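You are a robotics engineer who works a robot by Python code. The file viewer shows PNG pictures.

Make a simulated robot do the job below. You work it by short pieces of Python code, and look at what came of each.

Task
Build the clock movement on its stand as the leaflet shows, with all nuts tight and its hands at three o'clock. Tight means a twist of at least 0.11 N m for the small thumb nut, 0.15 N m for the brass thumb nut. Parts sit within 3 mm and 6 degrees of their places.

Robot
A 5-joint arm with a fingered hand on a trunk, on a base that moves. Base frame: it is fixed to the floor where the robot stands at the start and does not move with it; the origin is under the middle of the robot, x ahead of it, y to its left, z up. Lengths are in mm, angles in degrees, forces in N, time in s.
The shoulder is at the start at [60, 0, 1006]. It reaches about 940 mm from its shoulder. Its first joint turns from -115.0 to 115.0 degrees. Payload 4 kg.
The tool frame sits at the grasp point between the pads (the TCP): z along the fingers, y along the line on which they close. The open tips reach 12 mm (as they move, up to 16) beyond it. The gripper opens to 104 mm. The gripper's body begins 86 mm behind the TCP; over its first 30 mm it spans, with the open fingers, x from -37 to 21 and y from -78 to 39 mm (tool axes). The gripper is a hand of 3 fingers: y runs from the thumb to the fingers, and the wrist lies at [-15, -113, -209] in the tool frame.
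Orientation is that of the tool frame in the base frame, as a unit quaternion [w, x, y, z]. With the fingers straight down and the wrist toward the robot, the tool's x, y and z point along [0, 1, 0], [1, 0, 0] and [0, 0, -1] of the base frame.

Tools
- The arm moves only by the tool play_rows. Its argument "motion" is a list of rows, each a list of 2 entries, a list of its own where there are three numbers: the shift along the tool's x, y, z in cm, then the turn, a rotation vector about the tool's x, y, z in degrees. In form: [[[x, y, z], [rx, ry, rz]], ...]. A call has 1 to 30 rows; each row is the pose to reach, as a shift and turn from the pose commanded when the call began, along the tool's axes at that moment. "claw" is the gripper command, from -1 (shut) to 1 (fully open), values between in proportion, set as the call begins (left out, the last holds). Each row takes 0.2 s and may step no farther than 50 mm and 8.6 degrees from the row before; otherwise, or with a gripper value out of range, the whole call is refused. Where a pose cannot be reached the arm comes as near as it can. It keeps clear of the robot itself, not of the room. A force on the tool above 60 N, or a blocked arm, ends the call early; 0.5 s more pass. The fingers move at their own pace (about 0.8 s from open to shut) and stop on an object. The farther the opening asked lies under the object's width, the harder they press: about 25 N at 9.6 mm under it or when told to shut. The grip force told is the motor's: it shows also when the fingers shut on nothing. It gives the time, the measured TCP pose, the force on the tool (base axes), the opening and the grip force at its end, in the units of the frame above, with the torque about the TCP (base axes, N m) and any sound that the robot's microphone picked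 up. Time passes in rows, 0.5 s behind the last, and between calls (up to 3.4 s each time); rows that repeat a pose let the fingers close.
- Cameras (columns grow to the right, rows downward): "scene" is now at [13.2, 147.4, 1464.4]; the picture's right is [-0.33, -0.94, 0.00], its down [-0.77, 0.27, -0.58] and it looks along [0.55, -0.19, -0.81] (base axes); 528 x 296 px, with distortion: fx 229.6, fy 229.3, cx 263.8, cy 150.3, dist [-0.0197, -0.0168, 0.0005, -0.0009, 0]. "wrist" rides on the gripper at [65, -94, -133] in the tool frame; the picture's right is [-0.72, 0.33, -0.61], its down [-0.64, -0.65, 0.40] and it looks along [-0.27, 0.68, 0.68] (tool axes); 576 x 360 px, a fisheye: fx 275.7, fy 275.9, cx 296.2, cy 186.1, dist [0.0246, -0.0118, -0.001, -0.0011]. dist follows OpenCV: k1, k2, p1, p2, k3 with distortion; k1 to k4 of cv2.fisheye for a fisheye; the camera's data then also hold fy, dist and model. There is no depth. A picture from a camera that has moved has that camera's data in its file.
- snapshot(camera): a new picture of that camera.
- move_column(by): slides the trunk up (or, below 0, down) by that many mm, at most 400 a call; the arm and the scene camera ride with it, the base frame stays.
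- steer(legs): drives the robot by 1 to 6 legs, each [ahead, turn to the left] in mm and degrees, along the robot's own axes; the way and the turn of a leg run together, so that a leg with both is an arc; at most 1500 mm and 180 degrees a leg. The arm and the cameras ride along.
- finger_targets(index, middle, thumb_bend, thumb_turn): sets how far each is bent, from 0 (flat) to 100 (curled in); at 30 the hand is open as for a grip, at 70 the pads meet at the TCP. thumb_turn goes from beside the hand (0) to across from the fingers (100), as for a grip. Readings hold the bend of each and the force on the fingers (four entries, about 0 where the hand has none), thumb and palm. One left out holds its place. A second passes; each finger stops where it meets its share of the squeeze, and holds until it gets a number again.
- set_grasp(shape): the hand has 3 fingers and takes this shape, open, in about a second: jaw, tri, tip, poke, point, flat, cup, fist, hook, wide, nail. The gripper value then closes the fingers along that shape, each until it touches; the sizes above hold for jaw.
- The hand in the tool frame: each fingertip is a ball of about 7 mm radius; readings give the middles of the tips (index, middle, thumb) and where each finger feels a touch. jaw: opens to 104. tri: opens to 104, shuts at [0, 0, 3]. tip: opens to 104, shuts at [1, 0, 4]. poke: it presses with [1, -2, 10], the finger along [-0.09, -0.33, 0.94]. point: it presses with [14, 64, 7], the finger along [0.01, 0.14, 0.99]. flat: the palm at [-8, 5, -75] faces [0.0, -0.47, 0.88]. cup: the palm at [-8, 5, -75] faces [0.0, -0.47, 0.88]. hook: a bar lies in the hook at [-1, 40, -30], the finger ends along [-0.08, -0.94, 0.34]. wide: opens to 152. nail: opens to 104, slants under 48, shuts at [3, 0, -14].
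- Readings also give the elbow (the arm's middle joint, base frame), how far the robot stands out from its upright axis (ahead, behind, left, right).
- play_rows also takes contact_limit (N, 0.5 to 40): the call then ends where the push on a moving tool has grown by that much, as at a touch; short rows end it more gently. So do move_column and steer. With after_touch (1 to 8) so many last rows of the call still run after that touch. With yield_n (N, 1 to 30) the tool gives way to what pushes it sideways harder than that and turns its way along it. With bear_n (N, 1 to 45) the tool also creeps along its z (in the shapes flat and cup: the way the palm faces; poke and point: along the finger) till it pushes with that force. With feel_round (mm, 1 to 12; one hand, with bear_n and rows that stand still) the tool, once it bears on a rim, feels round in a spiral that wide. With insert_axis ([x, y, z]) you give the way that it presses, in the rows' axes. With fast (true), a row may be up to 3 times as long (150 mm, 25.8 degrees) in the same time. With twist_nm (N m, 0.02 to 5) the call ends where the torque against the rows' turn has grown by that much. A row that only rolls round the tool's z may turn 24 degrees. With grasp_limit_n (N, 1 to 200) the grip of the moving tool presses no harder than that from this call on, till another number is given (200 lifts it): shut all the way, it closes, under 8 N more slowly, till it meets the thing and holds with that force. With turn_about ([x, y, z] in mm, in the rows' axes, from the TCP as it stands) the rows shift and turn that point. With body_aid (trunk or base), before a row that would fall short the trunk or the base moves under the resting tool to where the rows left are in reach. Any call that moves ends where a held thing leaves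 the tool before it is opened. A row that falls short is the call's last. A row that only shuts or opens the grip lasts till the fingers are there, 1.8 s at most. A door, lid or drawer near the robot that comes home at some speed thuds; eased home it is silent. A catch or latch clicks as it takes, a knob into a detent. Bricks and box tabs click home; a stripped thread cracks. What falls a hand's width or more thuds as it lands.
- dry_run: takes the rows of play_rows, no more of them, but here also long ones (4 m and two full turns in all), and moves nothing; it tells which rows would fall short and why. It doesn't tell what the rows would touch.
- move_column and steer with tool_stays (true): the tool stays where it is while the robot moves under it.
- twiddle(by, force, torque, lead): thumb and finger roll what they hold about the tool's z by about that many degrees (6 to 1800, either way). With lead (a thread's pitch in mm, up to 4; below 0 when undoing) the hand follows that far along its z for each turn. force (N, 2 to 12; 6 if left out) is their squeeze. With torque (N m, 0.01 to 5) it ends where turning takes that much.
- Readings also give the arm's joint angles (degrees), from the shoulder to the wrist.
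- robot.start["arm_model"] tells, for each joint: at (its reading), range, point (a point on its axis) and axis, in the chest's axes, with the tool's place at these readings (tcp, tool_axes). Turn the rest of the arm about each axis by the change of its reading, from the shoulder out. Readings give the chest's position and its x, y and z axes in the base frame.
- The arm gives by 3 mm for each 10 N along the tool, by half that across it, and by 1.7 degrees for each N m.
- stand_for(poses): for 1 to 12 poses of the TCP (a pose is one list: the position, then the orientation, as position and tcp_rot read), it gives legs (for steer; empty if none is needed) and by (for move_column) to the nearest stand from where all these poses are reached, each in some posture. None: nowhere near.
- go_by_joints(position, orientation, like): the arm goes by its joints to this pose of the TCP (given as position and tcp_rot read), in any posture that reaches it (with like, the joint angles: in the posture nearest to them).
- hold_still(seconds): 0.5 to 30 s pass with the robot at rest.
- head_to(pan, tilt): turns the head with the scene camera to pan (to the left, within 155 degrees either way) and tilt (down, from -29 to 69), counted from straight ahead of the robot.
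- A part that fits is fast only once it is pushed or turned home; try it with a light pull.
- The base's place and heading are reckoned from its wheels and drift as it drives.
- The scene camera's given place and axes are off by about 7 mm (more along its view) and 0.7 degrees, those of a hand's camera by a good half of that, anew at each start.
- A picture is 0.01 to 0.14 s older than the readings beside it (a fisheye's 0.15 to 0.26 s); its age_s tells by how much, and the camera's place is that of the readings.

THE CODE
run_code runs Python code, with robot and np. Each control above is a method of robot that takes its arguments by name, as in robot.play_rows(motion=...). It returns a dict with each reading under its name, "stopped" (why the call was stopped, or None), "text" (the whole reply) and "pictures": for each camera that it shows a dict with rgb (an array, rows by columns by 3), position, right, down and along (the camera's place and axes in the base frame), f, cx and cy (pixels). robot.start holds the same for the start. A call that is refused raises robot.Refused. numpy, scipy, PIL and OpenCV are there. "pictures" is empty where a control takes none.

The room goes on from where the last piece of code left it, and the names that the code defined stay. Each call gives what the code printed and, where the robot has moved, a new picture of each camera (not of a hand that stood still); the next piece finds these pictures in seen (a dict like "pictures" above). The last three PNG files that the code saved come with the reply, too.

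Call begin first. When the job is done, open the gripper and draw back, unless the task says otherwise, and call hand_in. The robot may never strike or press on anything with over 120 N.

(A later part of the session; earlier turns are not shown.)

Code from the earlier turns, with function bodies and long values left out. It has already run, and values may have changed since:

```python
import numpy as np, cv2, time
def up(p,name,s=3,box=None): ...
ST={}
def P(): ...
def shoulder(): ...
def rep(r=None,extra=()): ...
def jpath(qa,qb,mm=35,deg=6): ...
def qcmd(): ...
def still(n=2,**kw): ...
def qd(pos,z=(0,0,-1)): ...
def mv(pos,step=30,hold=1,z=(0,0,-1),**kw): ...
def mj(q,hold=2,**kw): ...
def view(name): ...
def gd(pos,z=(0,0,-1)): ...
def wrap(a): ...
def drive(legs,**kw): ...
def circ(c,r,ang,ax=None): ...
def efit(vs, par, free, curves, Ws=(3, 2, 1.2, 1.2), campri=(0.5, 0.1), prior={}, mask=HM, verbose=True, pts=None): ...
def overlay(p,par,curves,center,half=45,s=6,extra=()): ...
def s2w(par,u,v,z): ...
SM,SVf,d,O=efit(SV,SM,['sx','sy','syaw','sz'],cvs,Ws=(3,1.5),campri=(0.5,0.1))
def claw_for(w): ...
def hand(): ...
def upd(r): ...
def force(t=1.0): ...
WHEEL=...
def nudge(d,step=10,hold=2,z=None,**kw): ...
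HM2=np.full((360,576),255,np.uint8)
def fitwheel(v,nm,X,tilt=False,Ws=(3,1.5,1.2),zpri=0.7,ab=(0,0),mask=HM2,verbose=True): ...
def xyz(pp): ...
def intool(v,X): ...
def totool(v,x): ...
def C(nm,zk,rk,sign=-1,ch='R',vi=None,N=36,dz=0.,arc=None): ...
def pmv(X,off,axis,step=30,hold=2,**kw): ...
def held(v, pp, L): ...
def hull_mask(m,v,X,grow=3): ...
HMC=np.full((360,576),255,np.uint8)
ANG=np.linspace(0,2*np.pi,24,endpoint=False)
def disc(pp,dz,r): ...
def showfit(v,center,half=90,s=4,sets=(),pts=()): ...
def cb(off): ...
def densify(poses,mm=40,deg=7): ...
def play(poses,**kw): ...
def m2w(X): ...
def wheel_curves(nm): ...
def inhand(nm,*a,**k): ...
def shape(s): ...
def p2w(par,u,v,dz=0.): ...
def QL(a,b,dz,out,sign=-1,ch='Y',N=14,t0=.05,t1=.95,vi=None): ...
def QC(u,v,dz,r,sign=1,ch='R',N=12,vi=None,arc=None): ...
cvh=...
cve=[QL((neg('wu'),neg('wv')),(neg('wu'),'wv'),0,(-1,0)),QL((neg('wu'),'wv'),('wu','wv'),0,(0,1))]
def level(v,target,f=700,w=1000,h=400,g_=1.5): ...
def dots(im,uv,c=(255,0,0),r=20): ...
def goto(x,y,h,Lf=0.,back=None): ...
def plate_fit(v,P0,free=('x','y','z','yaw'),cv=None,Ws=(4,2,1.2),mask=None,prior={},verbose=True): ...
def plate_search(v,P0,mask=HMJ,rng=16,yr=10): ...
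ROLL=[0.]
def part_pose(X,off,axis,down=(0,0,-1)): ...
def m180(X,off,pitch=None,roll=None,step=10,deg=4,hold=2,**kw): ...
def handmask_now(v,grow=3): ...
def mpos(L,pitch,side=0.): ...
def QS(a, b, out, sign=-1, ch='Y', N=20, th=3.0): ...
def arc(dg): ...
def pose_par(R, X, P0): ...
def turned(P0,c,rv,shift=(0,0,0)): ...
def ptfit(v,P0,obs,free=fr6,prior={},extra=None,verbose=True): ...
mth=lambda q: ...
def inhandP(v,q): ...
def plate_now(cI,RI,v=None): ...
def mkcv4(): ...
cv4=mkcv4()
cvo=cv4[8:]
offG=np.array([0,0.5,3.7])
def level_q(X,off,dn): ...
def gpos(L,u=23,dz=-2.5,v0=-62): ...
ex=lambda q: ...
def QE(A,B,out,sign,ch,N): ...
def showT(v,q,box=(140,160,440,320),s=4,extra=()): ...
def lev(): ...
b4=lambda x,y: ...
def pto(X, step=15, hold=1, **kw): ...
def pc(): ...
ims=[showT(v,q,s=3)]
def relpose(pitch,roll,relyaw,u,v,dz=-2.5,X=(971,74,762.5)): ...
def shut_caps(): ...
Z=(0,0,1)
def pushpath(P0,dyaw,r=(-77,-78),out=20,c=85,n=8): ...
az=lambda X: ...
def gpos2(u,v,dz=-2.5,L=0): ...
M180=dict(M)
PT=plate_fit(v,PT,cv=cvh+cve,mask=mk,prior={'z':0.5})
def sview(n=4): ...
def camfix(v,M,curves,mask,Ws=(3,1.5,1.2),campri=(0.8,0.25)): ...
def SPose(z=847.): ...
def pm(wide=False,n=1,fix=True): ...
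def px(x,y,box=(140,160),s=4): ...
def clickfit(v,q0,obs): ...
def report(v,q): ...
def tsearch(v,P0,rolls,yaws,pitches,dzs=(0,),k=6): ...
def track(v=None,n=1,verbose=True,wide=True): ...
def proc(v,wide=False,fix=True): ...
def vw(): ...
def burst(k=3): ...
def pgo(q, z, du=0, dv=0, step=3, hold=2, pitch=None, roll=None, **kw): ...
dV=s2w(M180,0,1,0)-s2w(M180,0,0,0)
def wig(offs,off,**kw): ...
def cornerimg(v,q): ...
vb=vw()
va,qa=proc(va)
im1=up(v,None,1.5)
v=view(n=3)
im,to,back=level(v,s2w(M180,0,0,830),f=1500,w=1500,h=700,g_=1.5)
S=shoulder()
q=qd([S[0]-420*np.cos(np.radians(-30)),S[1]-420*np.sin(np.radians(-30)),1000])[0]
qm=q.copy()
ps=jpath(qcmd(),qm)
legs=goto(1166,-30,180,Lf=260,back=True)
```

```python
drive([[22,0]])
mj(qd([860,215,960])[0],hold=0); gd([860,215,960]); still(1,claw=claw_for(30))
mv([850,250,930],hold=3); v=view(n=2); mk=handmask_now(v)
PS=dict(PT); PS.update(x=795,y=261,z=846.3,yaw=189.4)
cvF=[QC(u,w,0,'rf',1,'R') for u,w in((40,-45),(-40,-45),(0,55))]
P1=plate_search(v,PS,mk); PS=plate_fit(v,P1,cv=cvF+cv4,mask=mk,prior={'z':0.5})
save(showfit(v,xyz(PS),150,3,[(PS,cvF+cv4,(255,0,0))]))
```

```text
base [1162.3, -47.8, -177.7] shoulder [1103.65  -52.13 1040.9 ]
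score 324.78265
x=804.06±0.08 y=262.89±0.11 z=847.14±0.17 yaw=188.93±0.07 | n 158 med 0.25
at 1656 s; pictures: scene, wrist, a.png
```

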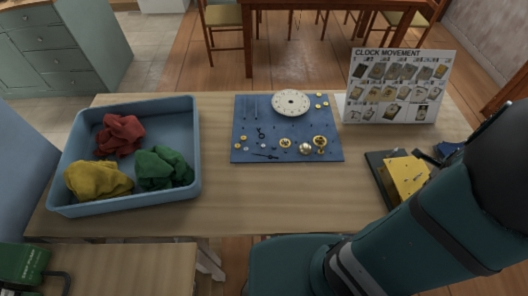

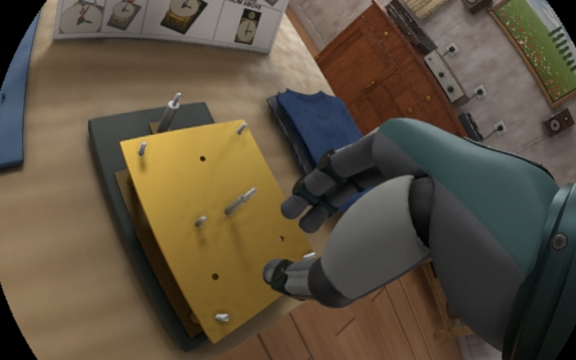

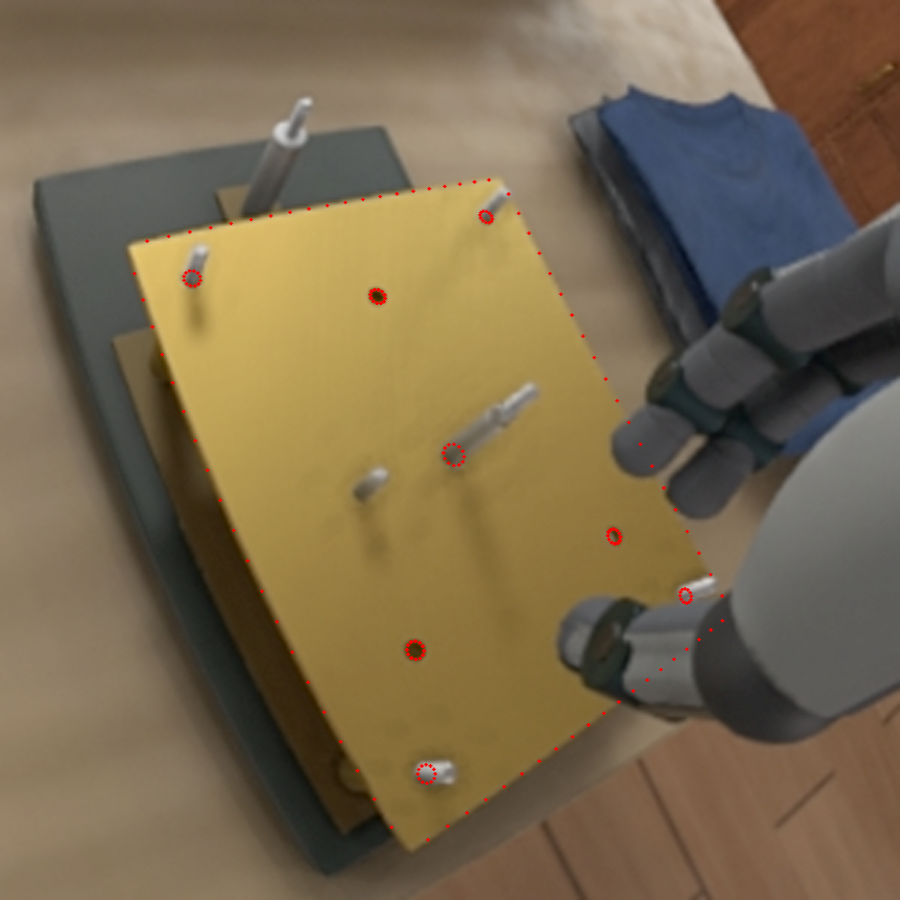

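```python
print(len(cvh),len(cve),len(cv4),len(cvo))
cvS=cvF+cv4[-4:]
PS=plate_fit(v,PS,cv=cvS,mask=mk,prior={'z':0.5})
SM.update(sx=PS['x'],sy=PS['y'],syaw=PS['yaw'])
N1=m2w([633.2,-334.3,781.5]); N2=m2w([592.7,-314.2,781.5]); print(N1,N2)
mv([800,100,960],hold=0); mv([660,-200,900],hold=0); mv([640,-270,830],hold=3)
va=view(n=3)
mv([690,-300,800],hold=3); vb=view(n=3)
ims=[]
for v in (va,vb):
    im,to,back=level(v,(N1+N2)/2,f=2000,w=900,h=600,g_=1.4); dots(im,to(np.array([N1,N2])),(255,0,0),40); ims.append(im)
save(np.hstack(ims))
```

```text
8 2 12 4
x=804.10±0.09 y=262.83±0.12 z=847.36±0.18 yaw=188.93±0.09 | n 94 med 0.18
[ 641.46 -339.36  781.5 ] [ 601.01 -319.16  781.5 ]
Traceback (most recent call last):
  File "code236", line 6, in <module>
    mv([800,100,960],hold=0); mv([660,-200,900],hold=0); mv([640,-270,830],hold=3)
    ~~^^^^^^^^^^^^^^^^^^^^^^
IKErr: [825. 175. 945.] 0.0 [ 43.83 -11.23 146.74   7.49   0.01]
at 1656 s; pictures: none, as the robot has not moved
```

```python
src='''
def arc(a,b,step=35,deg=6.5):
    S=shoulder(); a=np.array(a,float); b=np.array(b,float)
    ra,rb=np.hypot(*(a-S)[:2]),np.hypot(*(b-S)[:2]); ta=np.arctan2(*(a-S)[[1,0]]); dt=np.radians(wrap(np.degrees(np.arctan2(*(b-S)[[1,0]])-ta)))
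    n=int(max(1,np.ceil(np.linalg.norm([rb-ra,dt*max(ra,rb),b[2]-a[2]])/step),np.ceil(abs(np.degrees(dt))/deg)))
    return [np.array([S[0]+(ra+(rb-ra)*t)*np.cos(ta+dt*t),S[1]+(ra+(rb-ra)*t)*np.sin(ta+dt*t),a[2]+(b[2]-a[2])*t]) for t in np.arange(1,n+1)/n]
def hop(X,zs=940,off=(0,0,0),axis=(0,0,1),step=35,hold=3,down=20,**kw):
    a=cb(off); X=np.array(X,float); pts=[]
    if a[2]<zs-1: pts+=arc(a,np.r_[a[:2],zs],25); a=pts[-1]
    pts+=arc(a,np.r_[X[:2],max(zs,X[2])],step); pts.append(pts[-1])
    if X[2]<zs-1: pts+=arc(pts[-1],X,down)
    ps=densify([part_pose(p,off,axis) for p in pts]); return play(ps+ps[-1:]*hold,**kw)
'''
open('lib41.py','w').write(src); exec(src)
hop([640,-270,830]); va=view(n=3)
mv([690,-300,800],hold=3); vb=view(n=3)
ims=[]
for v in (va,vb):
    im,to,back=level(v,(N1+N2)/2,f=2000,w=900,h=600,g_=1.4); dots(im,to(np.array([N1,N2])),(255,0,0),40); ims.append(im)
save(np.hstack(ims))
```

```text
at 1664 s; pictures: scene, wrist, a.png
```

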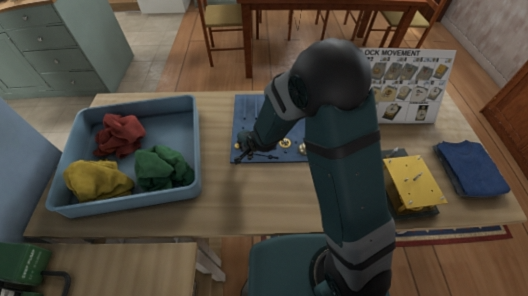

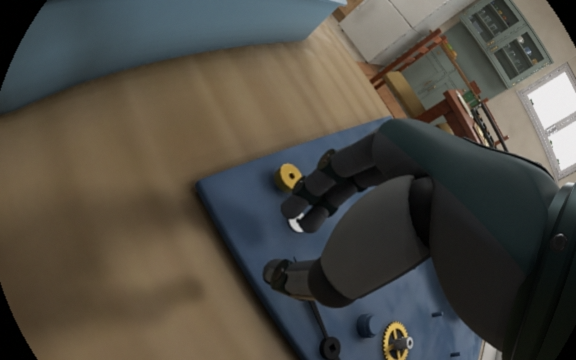

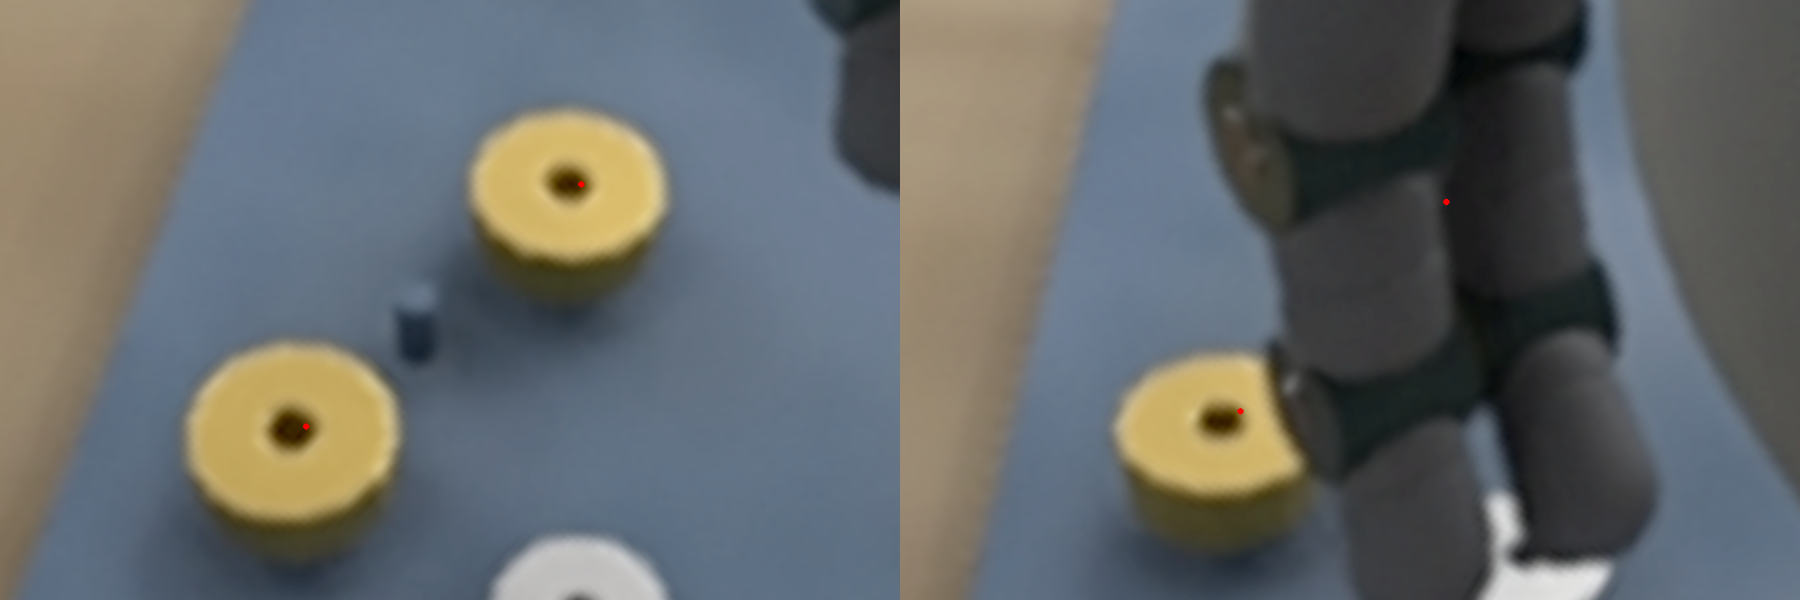

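```python
print(WHEEL)
mv([680,-305,830],hold=0); shape('tip'); still(10,claw=claw_for(34)); hand()
mv([690,-310,790],hold=3); vc=view(n=3)
mv([665,-290,850],hold=3); vd=view(n=3)
def nutcv(): return [C('','z','r',-1,'R',None,32),C('','z','h',1,'R',None,14)]
pp,tv,d,O=efit([va,vc,vd],dict(x=N1[0],y=N1[1]-1.5,z=781.5,r=11,h=2.4),['x','y','z','r','h'],nutcv(),Ws=(4,2,1.2),mask=HMC)
ims=[]
for v in tv:
    im,to,back=level(v,xyz(pp)-[0,0,5],f=3000,w=560,h=560,g_=1.4)
    for c in nutcv(): dots(im,to(c[0](pp,v)[0]),(255,0,0),24)
    dots(im,to(circ(xyz(pp)-[0,0,12],11,ANG)),(0,255,0),24)
    ims.append(im)
save(np.hstack(ims))
```

```text
{'barrel': {'top': 5.93, 'rings': [(-30.9, 24.22, -1), (-47.8, 33.58, 1)], 'L': 54, 'R': [(-47.8, 41.5), (-30, 25)]}, 'centre': {'top': 5.93, 'rings': [(-23.8, 27.63, 1)], 'L': 54, 'R': [(-23.8, 35.5)], 'hole': 3.6}, 'third': {'top': 5.93, 'rings': [(-17, 21.69, 1)], 'L': 54, 'R': [(-17, 30)]}, 'escape': {'top': 5.93, 'rings': [(-10, 14.81, 1)], 'L': 54, 'R': [(-10, 23)]}, 'minw': {'top': 5.93, 'rings': [(-14.3, 15.67, 1)], 'L': 18, 'R': [(-14.3, 23)]}, 'cinv': {'top': None, 'hole': 3.6, 'rings': [(-27, 27.63, 1)], 'L': 54, 'R': [(-27, 35.5)]}, 'esc2': {'top': None, 'hole': 0, 'rings': [], 'L': 54, 'R': [(-10, 24), (-54, 7)], 'anchor': (-0.3, 2.8, 1.2)}, 'anchor': {'top': 5.93, 'hole': 3.15, 'rings': [], 'L': 54, 'R': [(-10, 31), (-54, 7)]}, 'anc2': {'top': None, 'hole': 0, 'rings': [], 'L': 54, 'R': [(-10, 31), (-54, 7)], 'anchor': array([ 1.12,  2.63, -1.2 ])}}
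  w 100.3 gf 0.0 ff [0.0, 0.0, 0.1, 0.1, 0.1, 0.0] tips [[0.1, 57.1, 2.9], [-8.6, -2.6, -44.2], [0.4, -57.6, 1.5]] touch None
  w 35.6 gf 0.1 ff [0.1, 0.1, 0.0, 0.1, 0.0, 0.0] tips [[-0.1, 22.6, 3.9], [-9.0, -3.4, -46.5], [-0.7, -23.9, 3.3]] touch None
x=641.08±1.30 y=-341.51±0.45 z=780.30±1.66 r=11.19±0.12 h=2.46±0.09 | n 102 med 0.11
at 1673 s; pictures: scene, wrist, a.png
```

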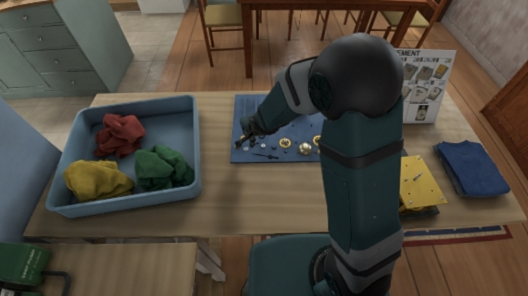

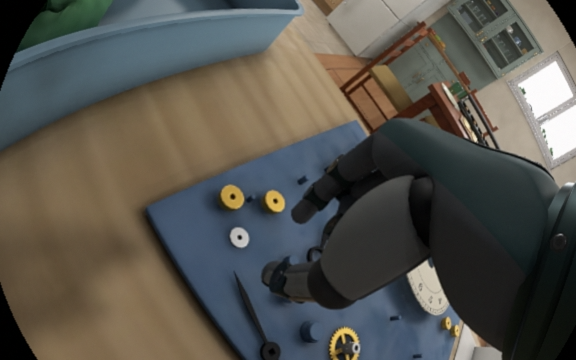

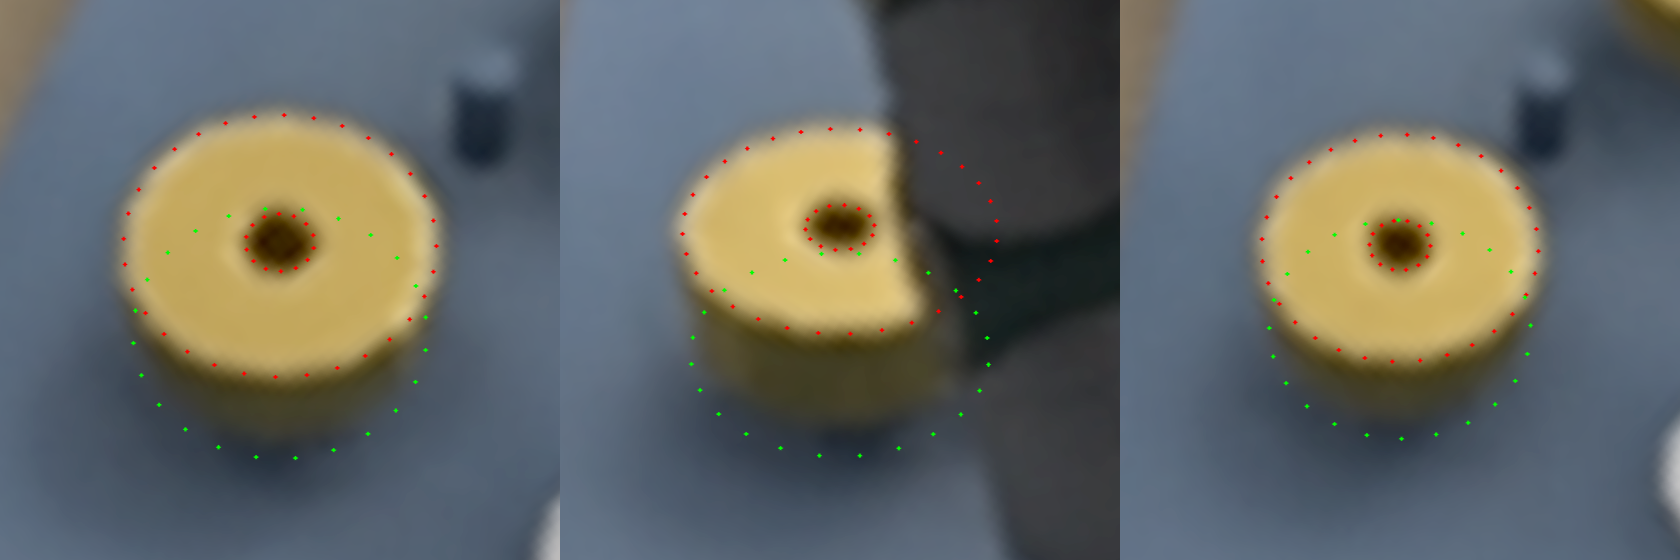

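```python
WHEEL['nut']=dict(top=11.1,ch='R',hole=2.45,rings=[],L=12,R=[(0,12),(-12,12)])
offP=np.array([0,-0.7,3.6])
def hm_tip(v=None):
    return handmask_now(v)
X=np.array([641.5,-341.2,781.3])
pmv(X+[0,0,25],offP,Z,hold=3); v=view(n=2); pq=fitwheel(v,'nut',X,mask=handmask_now(v)); im1=overlay(v,pq,wheel_curves('nut'),xyz(pq),40,7)
X=xyz(pq); X[2]=781.3
d=X-totool(v,offP); pmv(cb(offP)+[d[0],d[1],0],offP,Z,hold=0); r=pmv(cb(offP)+[0,0,d[2]-4],offP,Z,step=5,contact_limit=2.5,hold=3); rep(); hand()
v=view(n=2); pq=fitwheel(v,'nut',X,mask=handmask_now(v)); print(intool(v,xyz(pq)))
save(np.hstack([im1,overlay(v,pq,wheel_curves('nut'),xyz(pq),40,7)]))
```

```text
x=642.55±0.47 y=-340.93±0.12 z=781.34±0.65 | n 34 med 0.26
  extra: {'stopped in row 8': "the force on the tool changed by as much as was asked; the commanded pose now lies on the row's line, as far a"}
pos [ 640.7 -341.9  781.4] z [-0. -0. -1.] yawY -149.6 F [1.5, 0.4, 2.8] M [-0.02, 0.06, -0.01] w 32.7 gf 0.1 stop: stopped in row 8: the force on the tool changed by as much as was asked; the commanded pose now lies on the row's line, as far along as the tool got
  w 32.7 gf 0.1 ff [2.1, 0.0, 0.0, 0.0, 0.1, 0.0] tips [[0.1, 22.8, 4.3], [-9.0, -3.4, -46.5], [0.6, -24.9, 3.2]] touch [[3.2, 26.5, 12.8], None, None]
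x=642.46±0.57 y=-340.50±0.13 z=781.44±0.66 | n 28 med 0.41
[-0.35 -1.6  -0.04]
at 1676 s; pictures: scene, wrist, a.png
```

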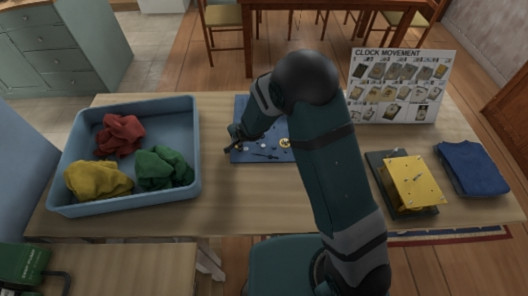

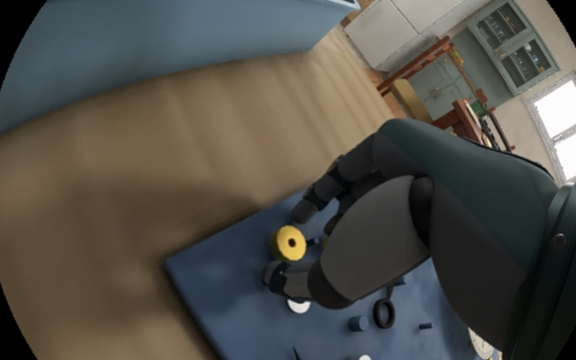

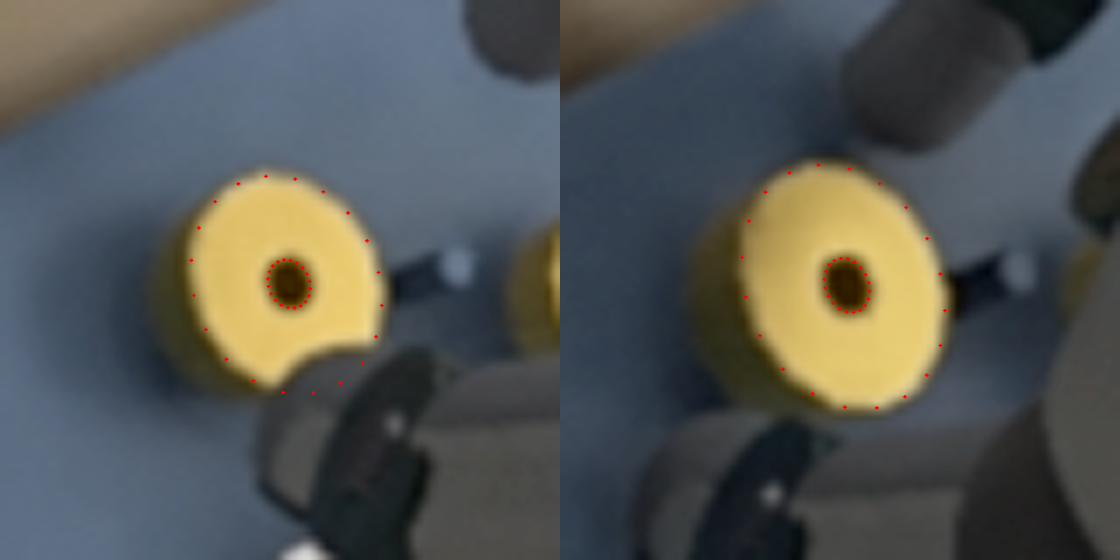

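```python
d=totool(v,[0,-1.6,0])-totool(v,[0,-0.7,0]); nudge([d[0],d[1],1.0],hold=1)
still(6,claw=claw_for(17),grasp_limit_n=6); hand()
v1,pq1,it,bot,ax=inhand('nut',np.array([0,-0.7,0.8]),Ws=(3,1.5,1.2))
r=nudge([0,0,26],step=4,hold=2,contact_limit=4); rep(); hand()
v,pq,it,bot,ax=inhand('nut',it,ax)
save(np.hstack([overlay(v1,pq1,wheel_curves('nut'),xyz(pq1),40,7),overlay(v,pq,wheel_curves('nut'),xyz(pq),40,7)]))
```

```text
w 18.6 gf 3.4 ff [2.2, 0.0, 0.1, 0.0, 2.1, 0.1] tips [[-0.2, 15.4, 4.4], [-8.0, -5.1, -53.5], [-0.5, -17.3, 3.1]] touch [[0.5, 9.8, 3.4], None, [-0.9, -11.4, 2.8]]
  top [-0.3   0.75  0.64] bottom [-0.63  0.26 12.62] axis deg [-1.54 -2.38]
pos [ 642.6 -339.8  808.5] z [-0. -0. -1.] yawY -149.6 F [-0.6, 0.4, 0.3] M [0.0, -0.01, 0.01] w 16.9 gf 1.1 stop: None
  w 16.9 gf 1.1 ff [1.4, 0.1, 0.0, 0.0, 1.3, 0.0] tips [[-0.2, 16.1, 3.9], [-9.3, -3.8, -48.8], [0.7, -17.6, 2.9]] touch [[-0.6, 9.7, 3.7], None, [-1.5, -11.3, 3.0]]
  top [-0.46  0.12  0.56] bottom [-0.87 -0.   12.55] axis deg [-1.98 -0.58]
at 1682 s; pictures: scene, wrist, a.png
```

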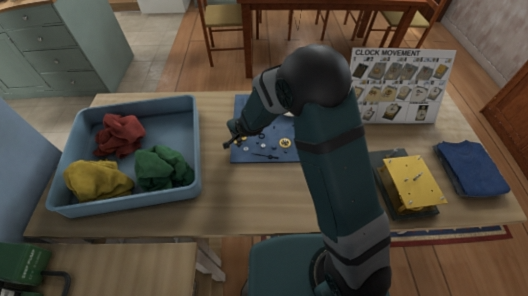

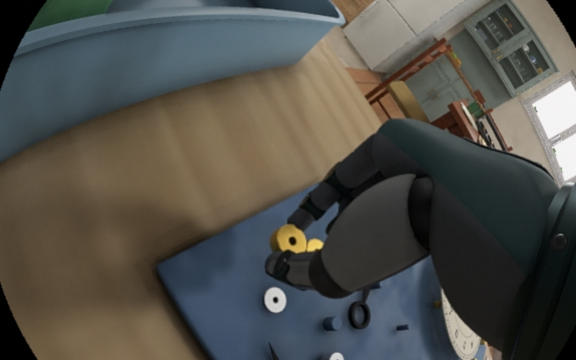

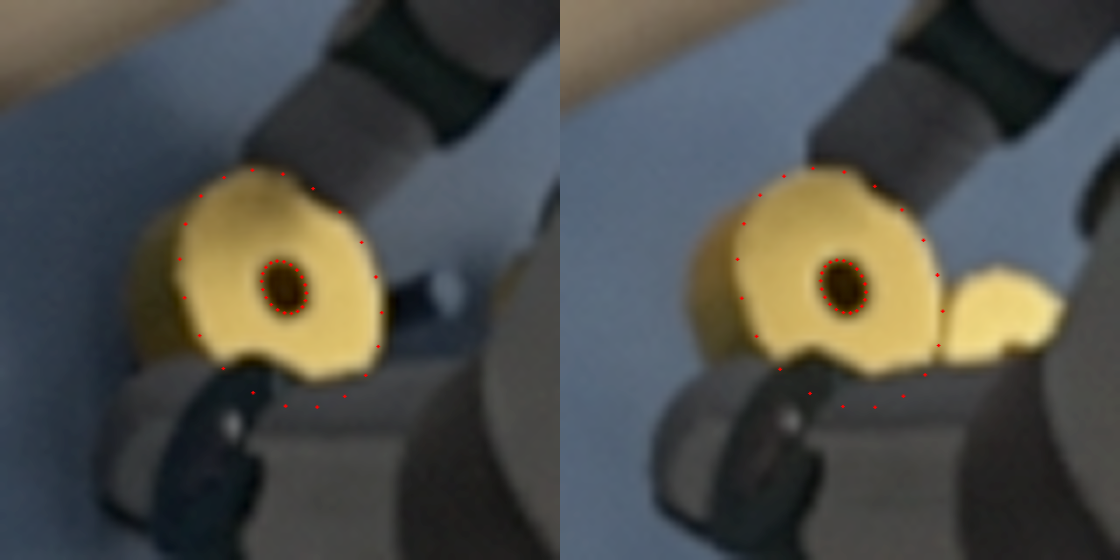

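```python
still(5,claw=claw_for(11),grasp_limit_n=5); hand()
v1,pq1,it,bot,ax=inhand('nut',it,ax,Ws=(3,1.5,1.2))
force(2.0); hand()
v,pq,it,bot,ax=inhand('nut',it,ax)
save(np.hstack([overlay(v1,pq1,wheel_curves('nut'),xyz(pq1),40,7),overlay(v,pq,wheel_curves('nut'),xyz(pq),40,7)]))
```

```text
w 15.9 gf 2.9 ff [2.8, 0.0, 0.1, 0.0, 2.7, 0.0] tips [[1.4, 15.3, 3.9], [-9.2, -3.8, -52.9], [0.0, -17.7, 2.5]] touch [[0.3, 10.1, 4.1], None, [-1.9, -11.6, 3.0]]
  top [-0.47 -0.18  0.41] bottom [-0.72 -0.16 12.41] axis deg [-1.2  0.1]
  w 18.2 gf 3.3 ff [3.3, 0.1, 0.1, 0.0, 3.1, 0.1] tips [[0.0, 15.0, 3.5], [-9.2, -3.8, -52.9], [1.0, -17.7, 3.3]] touch [[-0.8, 9.8, 4.5], None, [-0.8, -10.8, 1.9]]
  top [-0.78  0.63  0.47] bottom [-1.01  0.1  12.46] axis deg [-1.08 -2.53]
at 1685 s; pictures: scene, wrist, a.png
```

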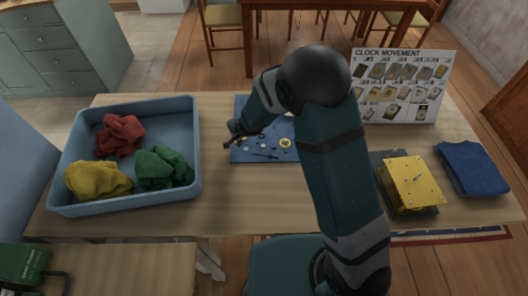

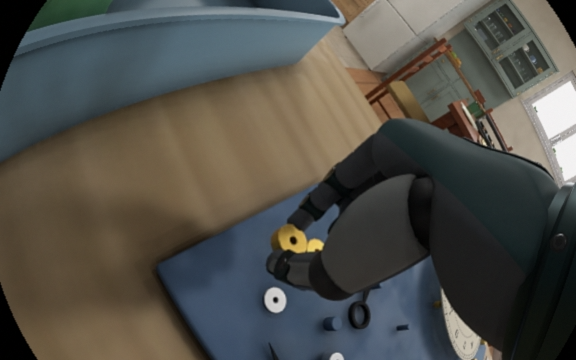

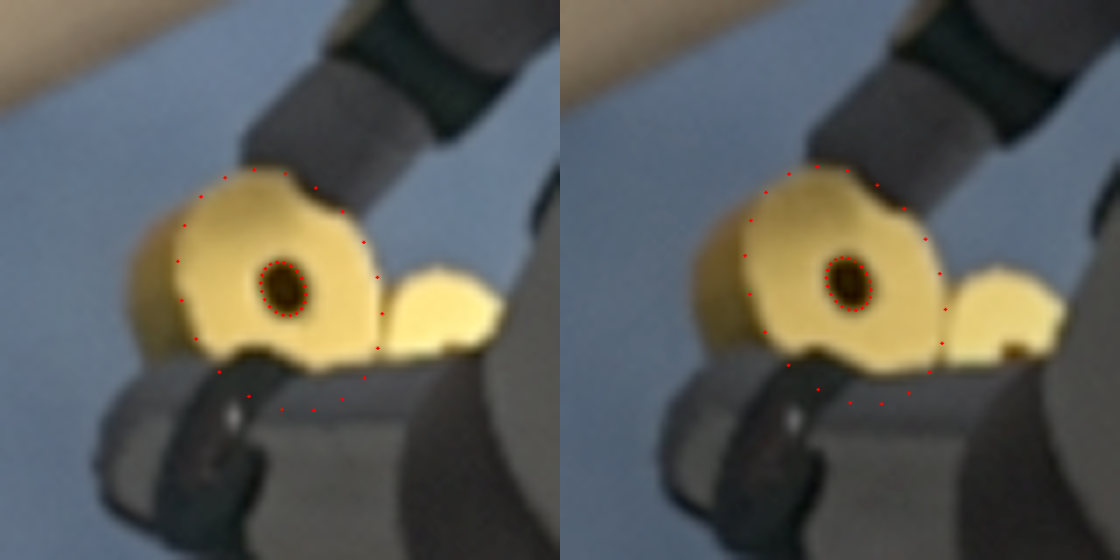

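```python
src='''
STUD={'FL':(-55,75),'FR':(55,75),'NL':(-55,-75),'NR':(55,-75),'C':(0,0),'B':(0,126),'M':(-32,0)}
ONPLATE=[]   # (u,v,z0,z1,r) of things that hide the plate
def fitplate(v,extra=(),Ws=(3,1.5,1.2),verbose=False,cv=None):
    m=handmask_now(v)
    for X in extra: hull_mask(m,v,X)
    for u,w,z0,z1,r in ONPLATE: hull_mask(m,v,np.vstack([circ(np.r_[p2w(PS,u,w)[:2],z],r,ANG) for z in(z0,z1)]),2)
    v['mask']=m
    return plate_fit(v,PS,cv=cvS if cv is None else cv,Ws=Ws,mask=m,prior={'z':0.5,'yaw':0.2},verbose=verbose)
def meas2(nm,key,dz,S,Ws=(3,1.5,1.2),n=2,tilt=True):
    v=view(n=n); u=-v['tool'][1]@np.array(S['ax'],float)
    pq=fitwheel(v,nm,totool(v,S['it']),tilt=tilt,ab=np.degrees(u[:2]),zpri=S.get('zpri',0.6),Ws=Ws,verbose=False)
    it=intool(v,xyz(pq)); bot,ax=held(v,pq,WHEEL[nm]['L'])
    Pp=fitplate(v,[disc(pq,a,r) for a,r in WHEEL[nm]['R']])
    d=p2w(Pp,*STUD[key],dz)-totool(v,bot); S.update(v=v,pq=pq,it=it,bot=bot,ax=ax,P=Pp,d=d,key=key)
    print('  top',it,'axis',np.degrees(ax[:2]).round(1),'target-bottom',d,'plate',[round(Pp[k],1) for k in('x','y','z','yaw')],sum(len(o[2]) for o in v['O']))
    return S
def show2(nm,S,half=50,s=6,dz=14):
    k=STUD[S['key']]
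    return showfit(S['v'],xyz(S['pq'])-[0,0,12],half,s,[(S['P'],cvS,(0,255,0)),(S['pq'],wheel_curves(nm),(255,0,0))],[(totool(S['v'],S['bot']),(255,255,0)),(p2w(S['P'],k[0],k[1],[0,dz]),(0,255,255))])
'''
open('lib42.py','w').write(src); exec(src)
PS['z']=846.8
S_=dict(it=it,ax=ax,bot=np.array([-0.7,0.2,12.4]))
hop(p2w(PS,*STUD['FL'],14+16),zs=895,off=S_['bot'],step=28); hand()
meas2('nut','FL',14,S_); save(np.hstack([show2('nut',S_),showfit(S_['v'],xyz(S_['P']),150,2,[(S_['P'],cvS,(0,255,0))])]))
```

```text
w 14.6 gf 3.9 ff [3.3, 0.1, 0.1, 0.1, 3.2, 0.1] tips [[1.1, 14.5, 3.7], [-8.4, -2.9, -53.9], [0.4, -16.9, 3.6]] touch [[-0.4, 10.2, 3.7], None, [-2.1, -11.3, 3.1]]
  top [-0.63  0.15  0.46] axis [-3.1  3.5] target-bottom [  0.22  -0.74 -14.59] plate [803.8, 263.4, 847.7, 189.1] 31
at 1692 s; pictures: scene, wrist, a.png
```

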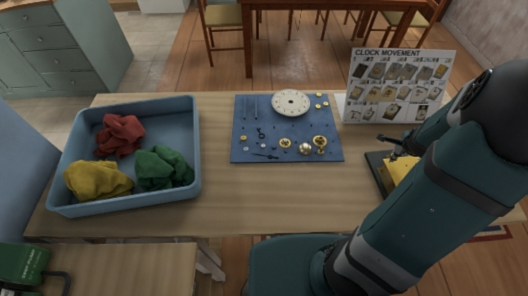

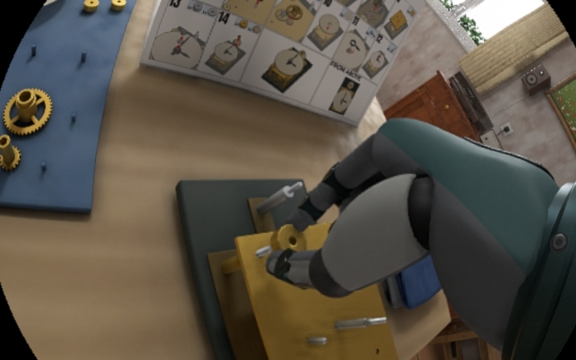

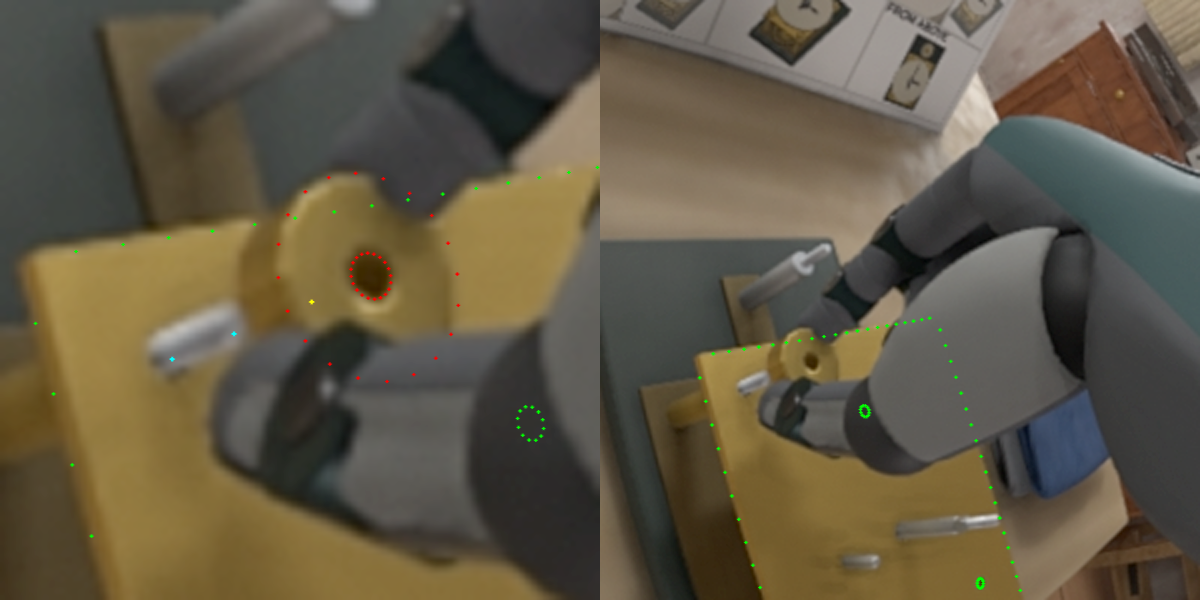

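```python
src='''
def QStud(u,w,r,z0,z1,ch='B',sign=-1,N=6,base=True,top=True):
    out=[]
    for sd in (1,-1):
        def fn(par,p,sd=sd):
            c=p2w(par,u,w,np.linspace(z0+1.5,z1-2,N)); d=c[0,:2]-p['position'][:2]; L=np.linalg.norm(d); d=d/L; k=min(r/L,.9)
            n=np.r_[sd*np.sqrt(1-k*k)*np.array([d[1],-d[0]])-k*d,0]; return c+n*r,c+n*(r+.5)
        out.append((fn,sign,ch,None))
    for on,z,s in ((base,z0,1),(top,z1,-1)):
        if on:
            def fn(par,p,z=z,s=s):
                c=p2w(par,u,w,z); d=p['position']-c; d[2]=0; d*=s/np.linalg.norm(d); n=np.array([d[1],-d[0],0]); t=np.radians(np.linspace(-50,50,5))[:,None]; e=np.cos(t)*d+np.sin(t)*n
                return c+r*e,c+(r+.5)*e
            out.append((fn,sign,ch,None))
    return out
cvStud={k:QStud(*STUD[k],2.5,0,14.2) for k in('FL','FR','NL','NR')}
cvStud['C']=QStud(0,0,3.5,0,29,N=10,top=False); cvStud['M']=QStud(-32,0,2.7,0,16)
cvStud['B']=QStud(0,126,2.5,-10,8.5,base=False)
cvEdge=[QL((-70,-90),(-70,90),0,(-1,0),-1,'R',30),QL((70,-90),(70,90),0,(1,0),-1,'R',30),QL((-70,90),(70,90),0,(0,1),-1,'R',26),QL((-70,-90),(70,-90),0,(0,-1),-1,'R',26)]
def plate_curves(): return cvF+cvEdge+[c for k in cvStud for c in cvStud[k]]
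'''
open('lib43.py','w').write(src); exec(src)
cvS=plate_curves(); PS['z']=847.2
v=S_['v']; pq=S_['pq']
Pp=fitplate(v,[disc(pq,0,11.3),disc(pq,-9,11.3)],verbose=True); S_['P']=Pp; print([len(o[2]) for o in v['O']], p2w(Pp,*STUD['FL'],14)-totool(v,S_['bot']))
im=showfit(v,xyz(Pp),110,4,[(Pp,cvS,(0,255,0))]); mk=cv2.resize(v['mask'],None,fx=1,fy=1)
save(np.hstack([im,cv2.resize(show2('nut',S_),(880,880))]))
```

```text
x=802.84±0.08 y=262.71±0.20 z=848.35±0.25 yaw=189.19±0.10 | n 80 med 0.27
[12, 7, 8, 5, 6, 4, 10, 10, 4, 4, 5, 5] [ -0.64  -1.47 -13.98]
at 1692 s; pictures: a.png
```

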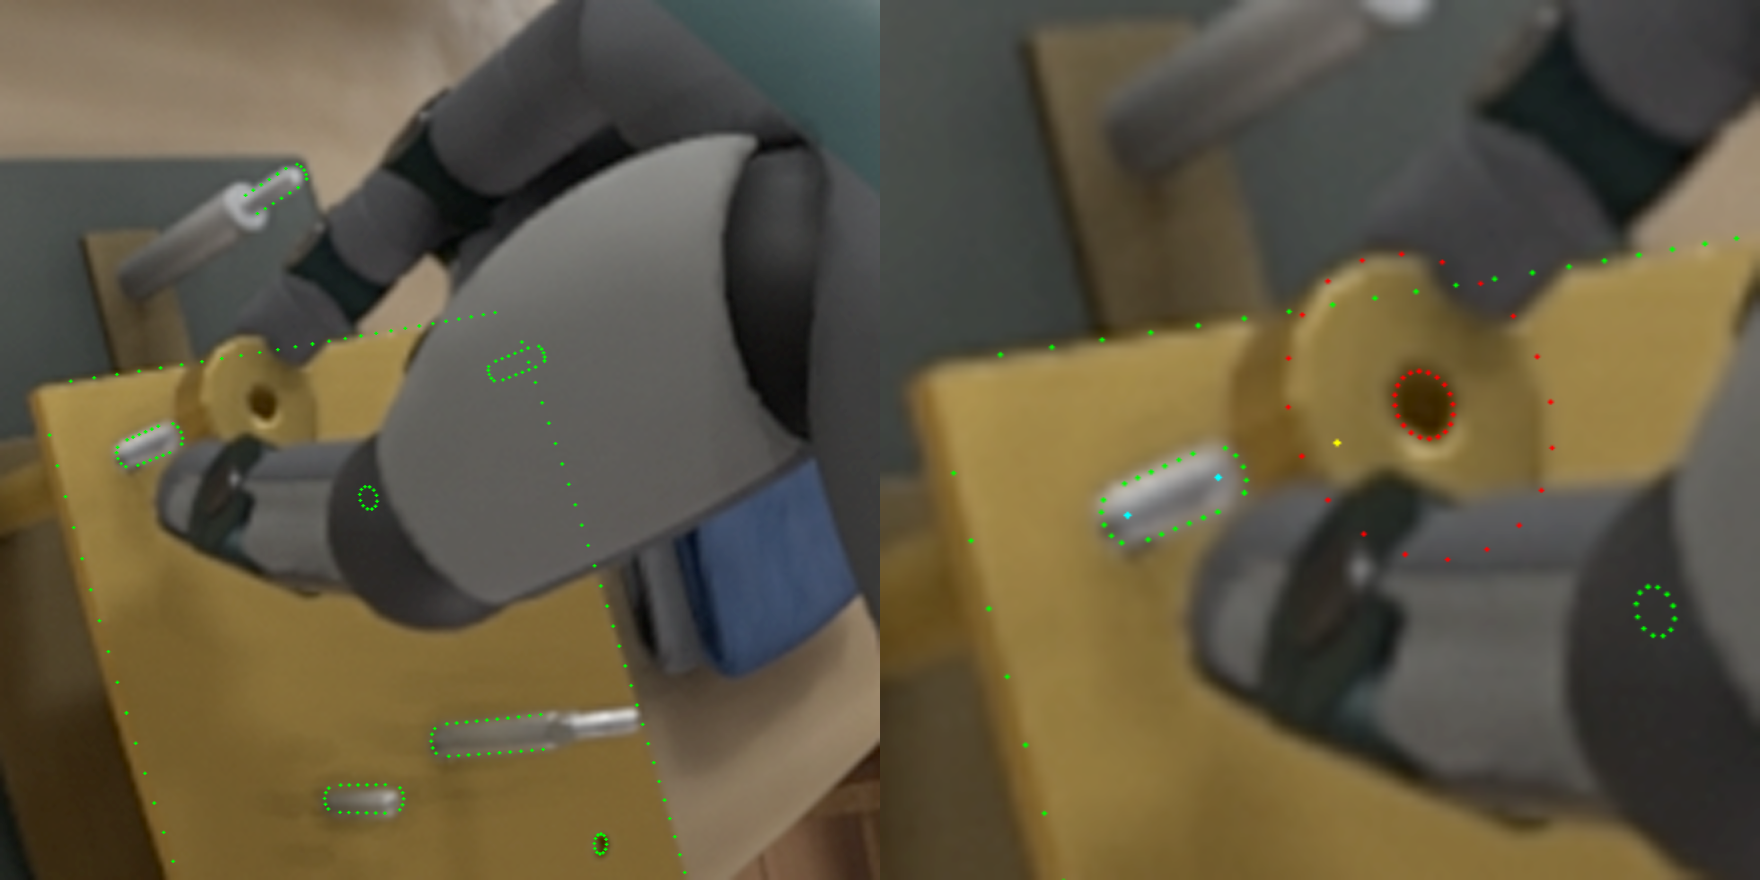

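```python
src='''
cvStud={k:QStud(*STUD[k],2.5,0,14.2,'Y',1) for k in('FL','FR','NL','NR')}
cvStud['C']=QStud(0,0,3.5,0,29,'Y',1,N=10,top=False); cvStud['M']=QStud(-32,0,2.7,0,16,'Y',1)
cvStud['B']=QStud(0,126,2.5,-10,8.5,base=False)
cvS=plate_curves()
def fitplate(v,extra=(),Ws=(3,1.5,1.2),verbose=False,cv=None,zp=0.2):
    m=handmask_now(v,1)
    for X in extra: hull_mask(m,v,X,1)
    for u,w,z0,z1,r in ONPLATE: hull_mask(m,v,np.vstack([circ(np.r_[p2w(PS,u,w)[:2],z],r,ANG) for z in(z0,z1)]),2)
    v['mask']=m
    return plate_fit(v,PS,cv=cvS if cv is None else cv,Ws=Ws,mask=m,prior={'z':zp,'yaw':0.15},verbose=verbose)
def holefit(v,nm,it,ax,Ws=(3,1.5,1.2)):
    # place of a held part from its hole alone, with its depth in the hand kept
    X=totool(v,it); u=-v['tool'][1]@np.array(ax,float); pp=dict(x=X[0],y=X[1],z=X[2],a=np.degrees(u[0]),b=np.degrees(u[1]))
    pp,_,_,O=efit([v],pp,['x','y'],[C('','z',WHEEL[nm]['hole'],1,WHEEL[nm].get('hch','L'),None,20)],Ws=Ws,campri=None,mask=HM2,verbose=False); return pp
def meas2(nm,key,dz,S,Ws=(3,1.5,1.2),n=2,v=None):
    v=view(n=n) if v is None else v
    pq=holefit(v,nm,S['it'],S['ax'],Ws)
    it=intool(v,xyz(pq)); bot,ax=held(v,pq,WHEEL[nm]['L'])
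    Pp=fitplate(v,[disc(pq,a,r) for a,r in WHEEL[nm]['R']])
    d=p2w(Pp,*STUD[key],dz)-totool(v,bot); S.update(v=v,pq=pq,it=it,bot=bot,ax=ax,P=Pp,d=d,key=key)
    print('  top',it,'target-bottom',d,'plate',[round(Pp[k],1) for k in('x','y','z','yaw')],sum(len(o[2]) for o in v['O']))
    return S
'''
open('lib44.py','w').write(src); exec(src)
WHEEL['nut']['R']=[(0,11.3),(-9,11.3)]
S_['ax']=np.array([-0.02,-0.01,1.]); S_['ax']/=np.linalg.norm(S_['ax']); S_['it']=np.array([-0.6,0.2,0.5])
meas2('nut','FL',14.2,S_,v=v)
pmv(cb(S_['bot'])+S_['d']+[0,0,9],S_['bot'],Z,step=5,hold=3); meas2('nut','FL',14.2,S_); im1=show2('nut',S_)
pmv(cb(S_['bot'])+S_['d']+[0,0,3],S_['bot'],Z,step=5,hold=3); meas2('nut','FL',14.2,S_); hand()
save(np.hstack([im1,show2('nut',S_)]))
```

```text
top [-0.57  0.19  0.5 ] target-bottom [ -0.98  -0.29 -14.59] plate [802.9, 263.0, 847.5, 189.1] 99
  top [-0.64  0.06  0.5 ] target-bottom [ 0.4  -0.57 -9.27] plate [803.0, 261.7, 847.5, 189.2] 98
  top [0.15 0.1  0.5 ] target-bottom [ 0.97  1.11 -2.25] plate [803.8, 262.2, 847.4, 189.2] 79
  w 14.6 gf 3.9 ff [3.3, 0.0, 0.0, 0.1, 3.0, 0.0] tips [[1.1, 14.5, 3.7], [-8.4, -2.9, -53.9], [1.1, -16.6, 3.1]] touch [[0.2, 9.9, 3.8], None, [0.0, -10.3, 4.3]]
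at 1694 s; pictures: scene, wrist, a.png
```

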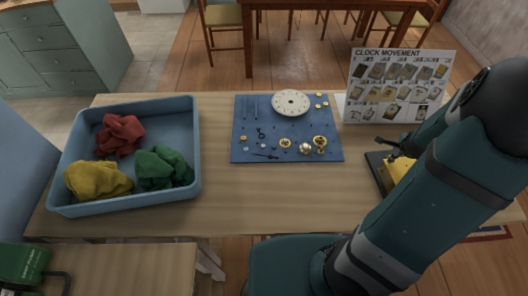

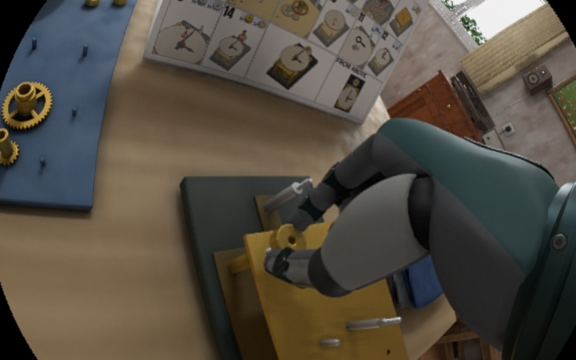

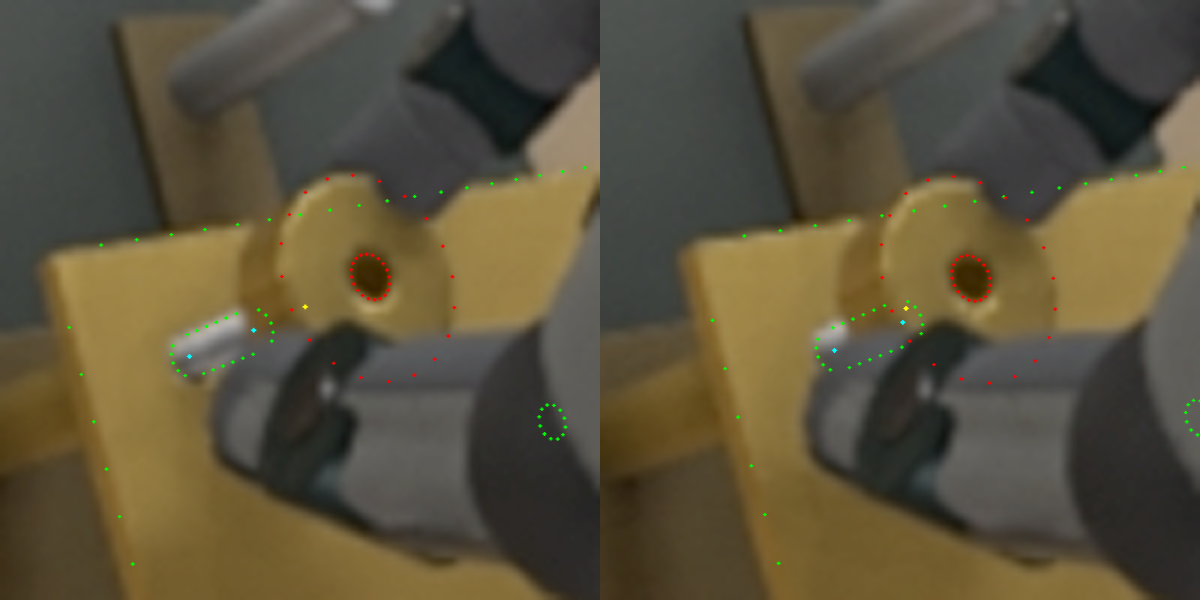

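```python
pmv(cb(S_['bot'])+[0.4,0.9,0],S_['bot'],Z,hold=1)
for k in range(4):
    r=pmv(cb(S_['bot'])+[0,0,-1.5],S_['bot'],Z,step=1.5,hold=3,contact_limit=2.2); print(cb(S_['bot'])[2].round(1),P(),ST.get('mean force'),r['stopped'] is not None); hand()
    if r['stopped'] or ST['mean force'][2]>0.8: break
v=view(n=2); pq=fitwheel(v,'nut',totool(v,S_['it']),tilt=True,zpri=1.5); print(intool(v,xyz(pq)))
meas2('nut','FL',14.2,S_,v=v); save(show2('nut',S_))
```

```text
863.3 [737.1 196.5 874.8] [-0.12, -0.14, -0.32] False
  w 14.4 gf 3.5 ff [3.3, 0.0, 0.0, 0.1, 3.1, 0.0] tips [[1.1, 14.5, 3.7], [-8.4, -2.9, -53.9], [0.0, -17.3, 2.4]] touch [[0.5, 9.6, 3.6], None, [-0.5, -10.8, 2.9]]
861.8 [737.9 196.4 872.7] [-0.29, -0.12, -0.26] False
  w 14.4 gf 4.5 ff [3.2, 0.0, 0.0, 0.0, 3.1, 0.0] tips [[1.1, 14.5, 3.7], [-8.4, -2.9, -53.9], [0.0, -17.3, 2.4]] touch [[-0.7, 10.0, 4.3], None, [-1.4, -11.6, 2.7]]
860.3 [736.7 195.5 871.7] [-0.28, 0.5, 0.1] False
  w 14.3 gf 2.9 ff [3.5, 0.0, 0.0, 0.0, 3.1, 0.0] tips [[1.1, 14.5, 3.7], [-8.4, -2.9, -53.9], [1.2, -15.9, 2.4]] touch [[0.6, 10.1, 4.2], None, [-0.7, -11.0, 3.5]]
858.8 [737.1 197.2 870.7] [-0.14, -0.1, -0.05] False
  w 14.3 gf 3.6 ff [3.5, 0.0, 0.0, 0.1, 3.1, 0.0] tips [[1.1, 14.5, 3.7], [-8.4, -2.9, -53.9], [1.2, -15.9, 2.4]] touch [[-0.1, 11.0, 5.0], None, [-0.9, -11.5, 2.5]]
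x=737.67±0.40 y=197.16±1.07 z=870.57±1.31 a=-1.70±3.75 b=-4.86±2.54 | n 27 med 0.18
[-0.41  0.22  0.45]
  top [-0.38  0.28  0.5 ] target-bottom [-0.05  0.32  3.18] plate [803.1, 263.8, 847.5, 189.1] 75
at 1698 s; pictures: scene, wrist, a.png
```

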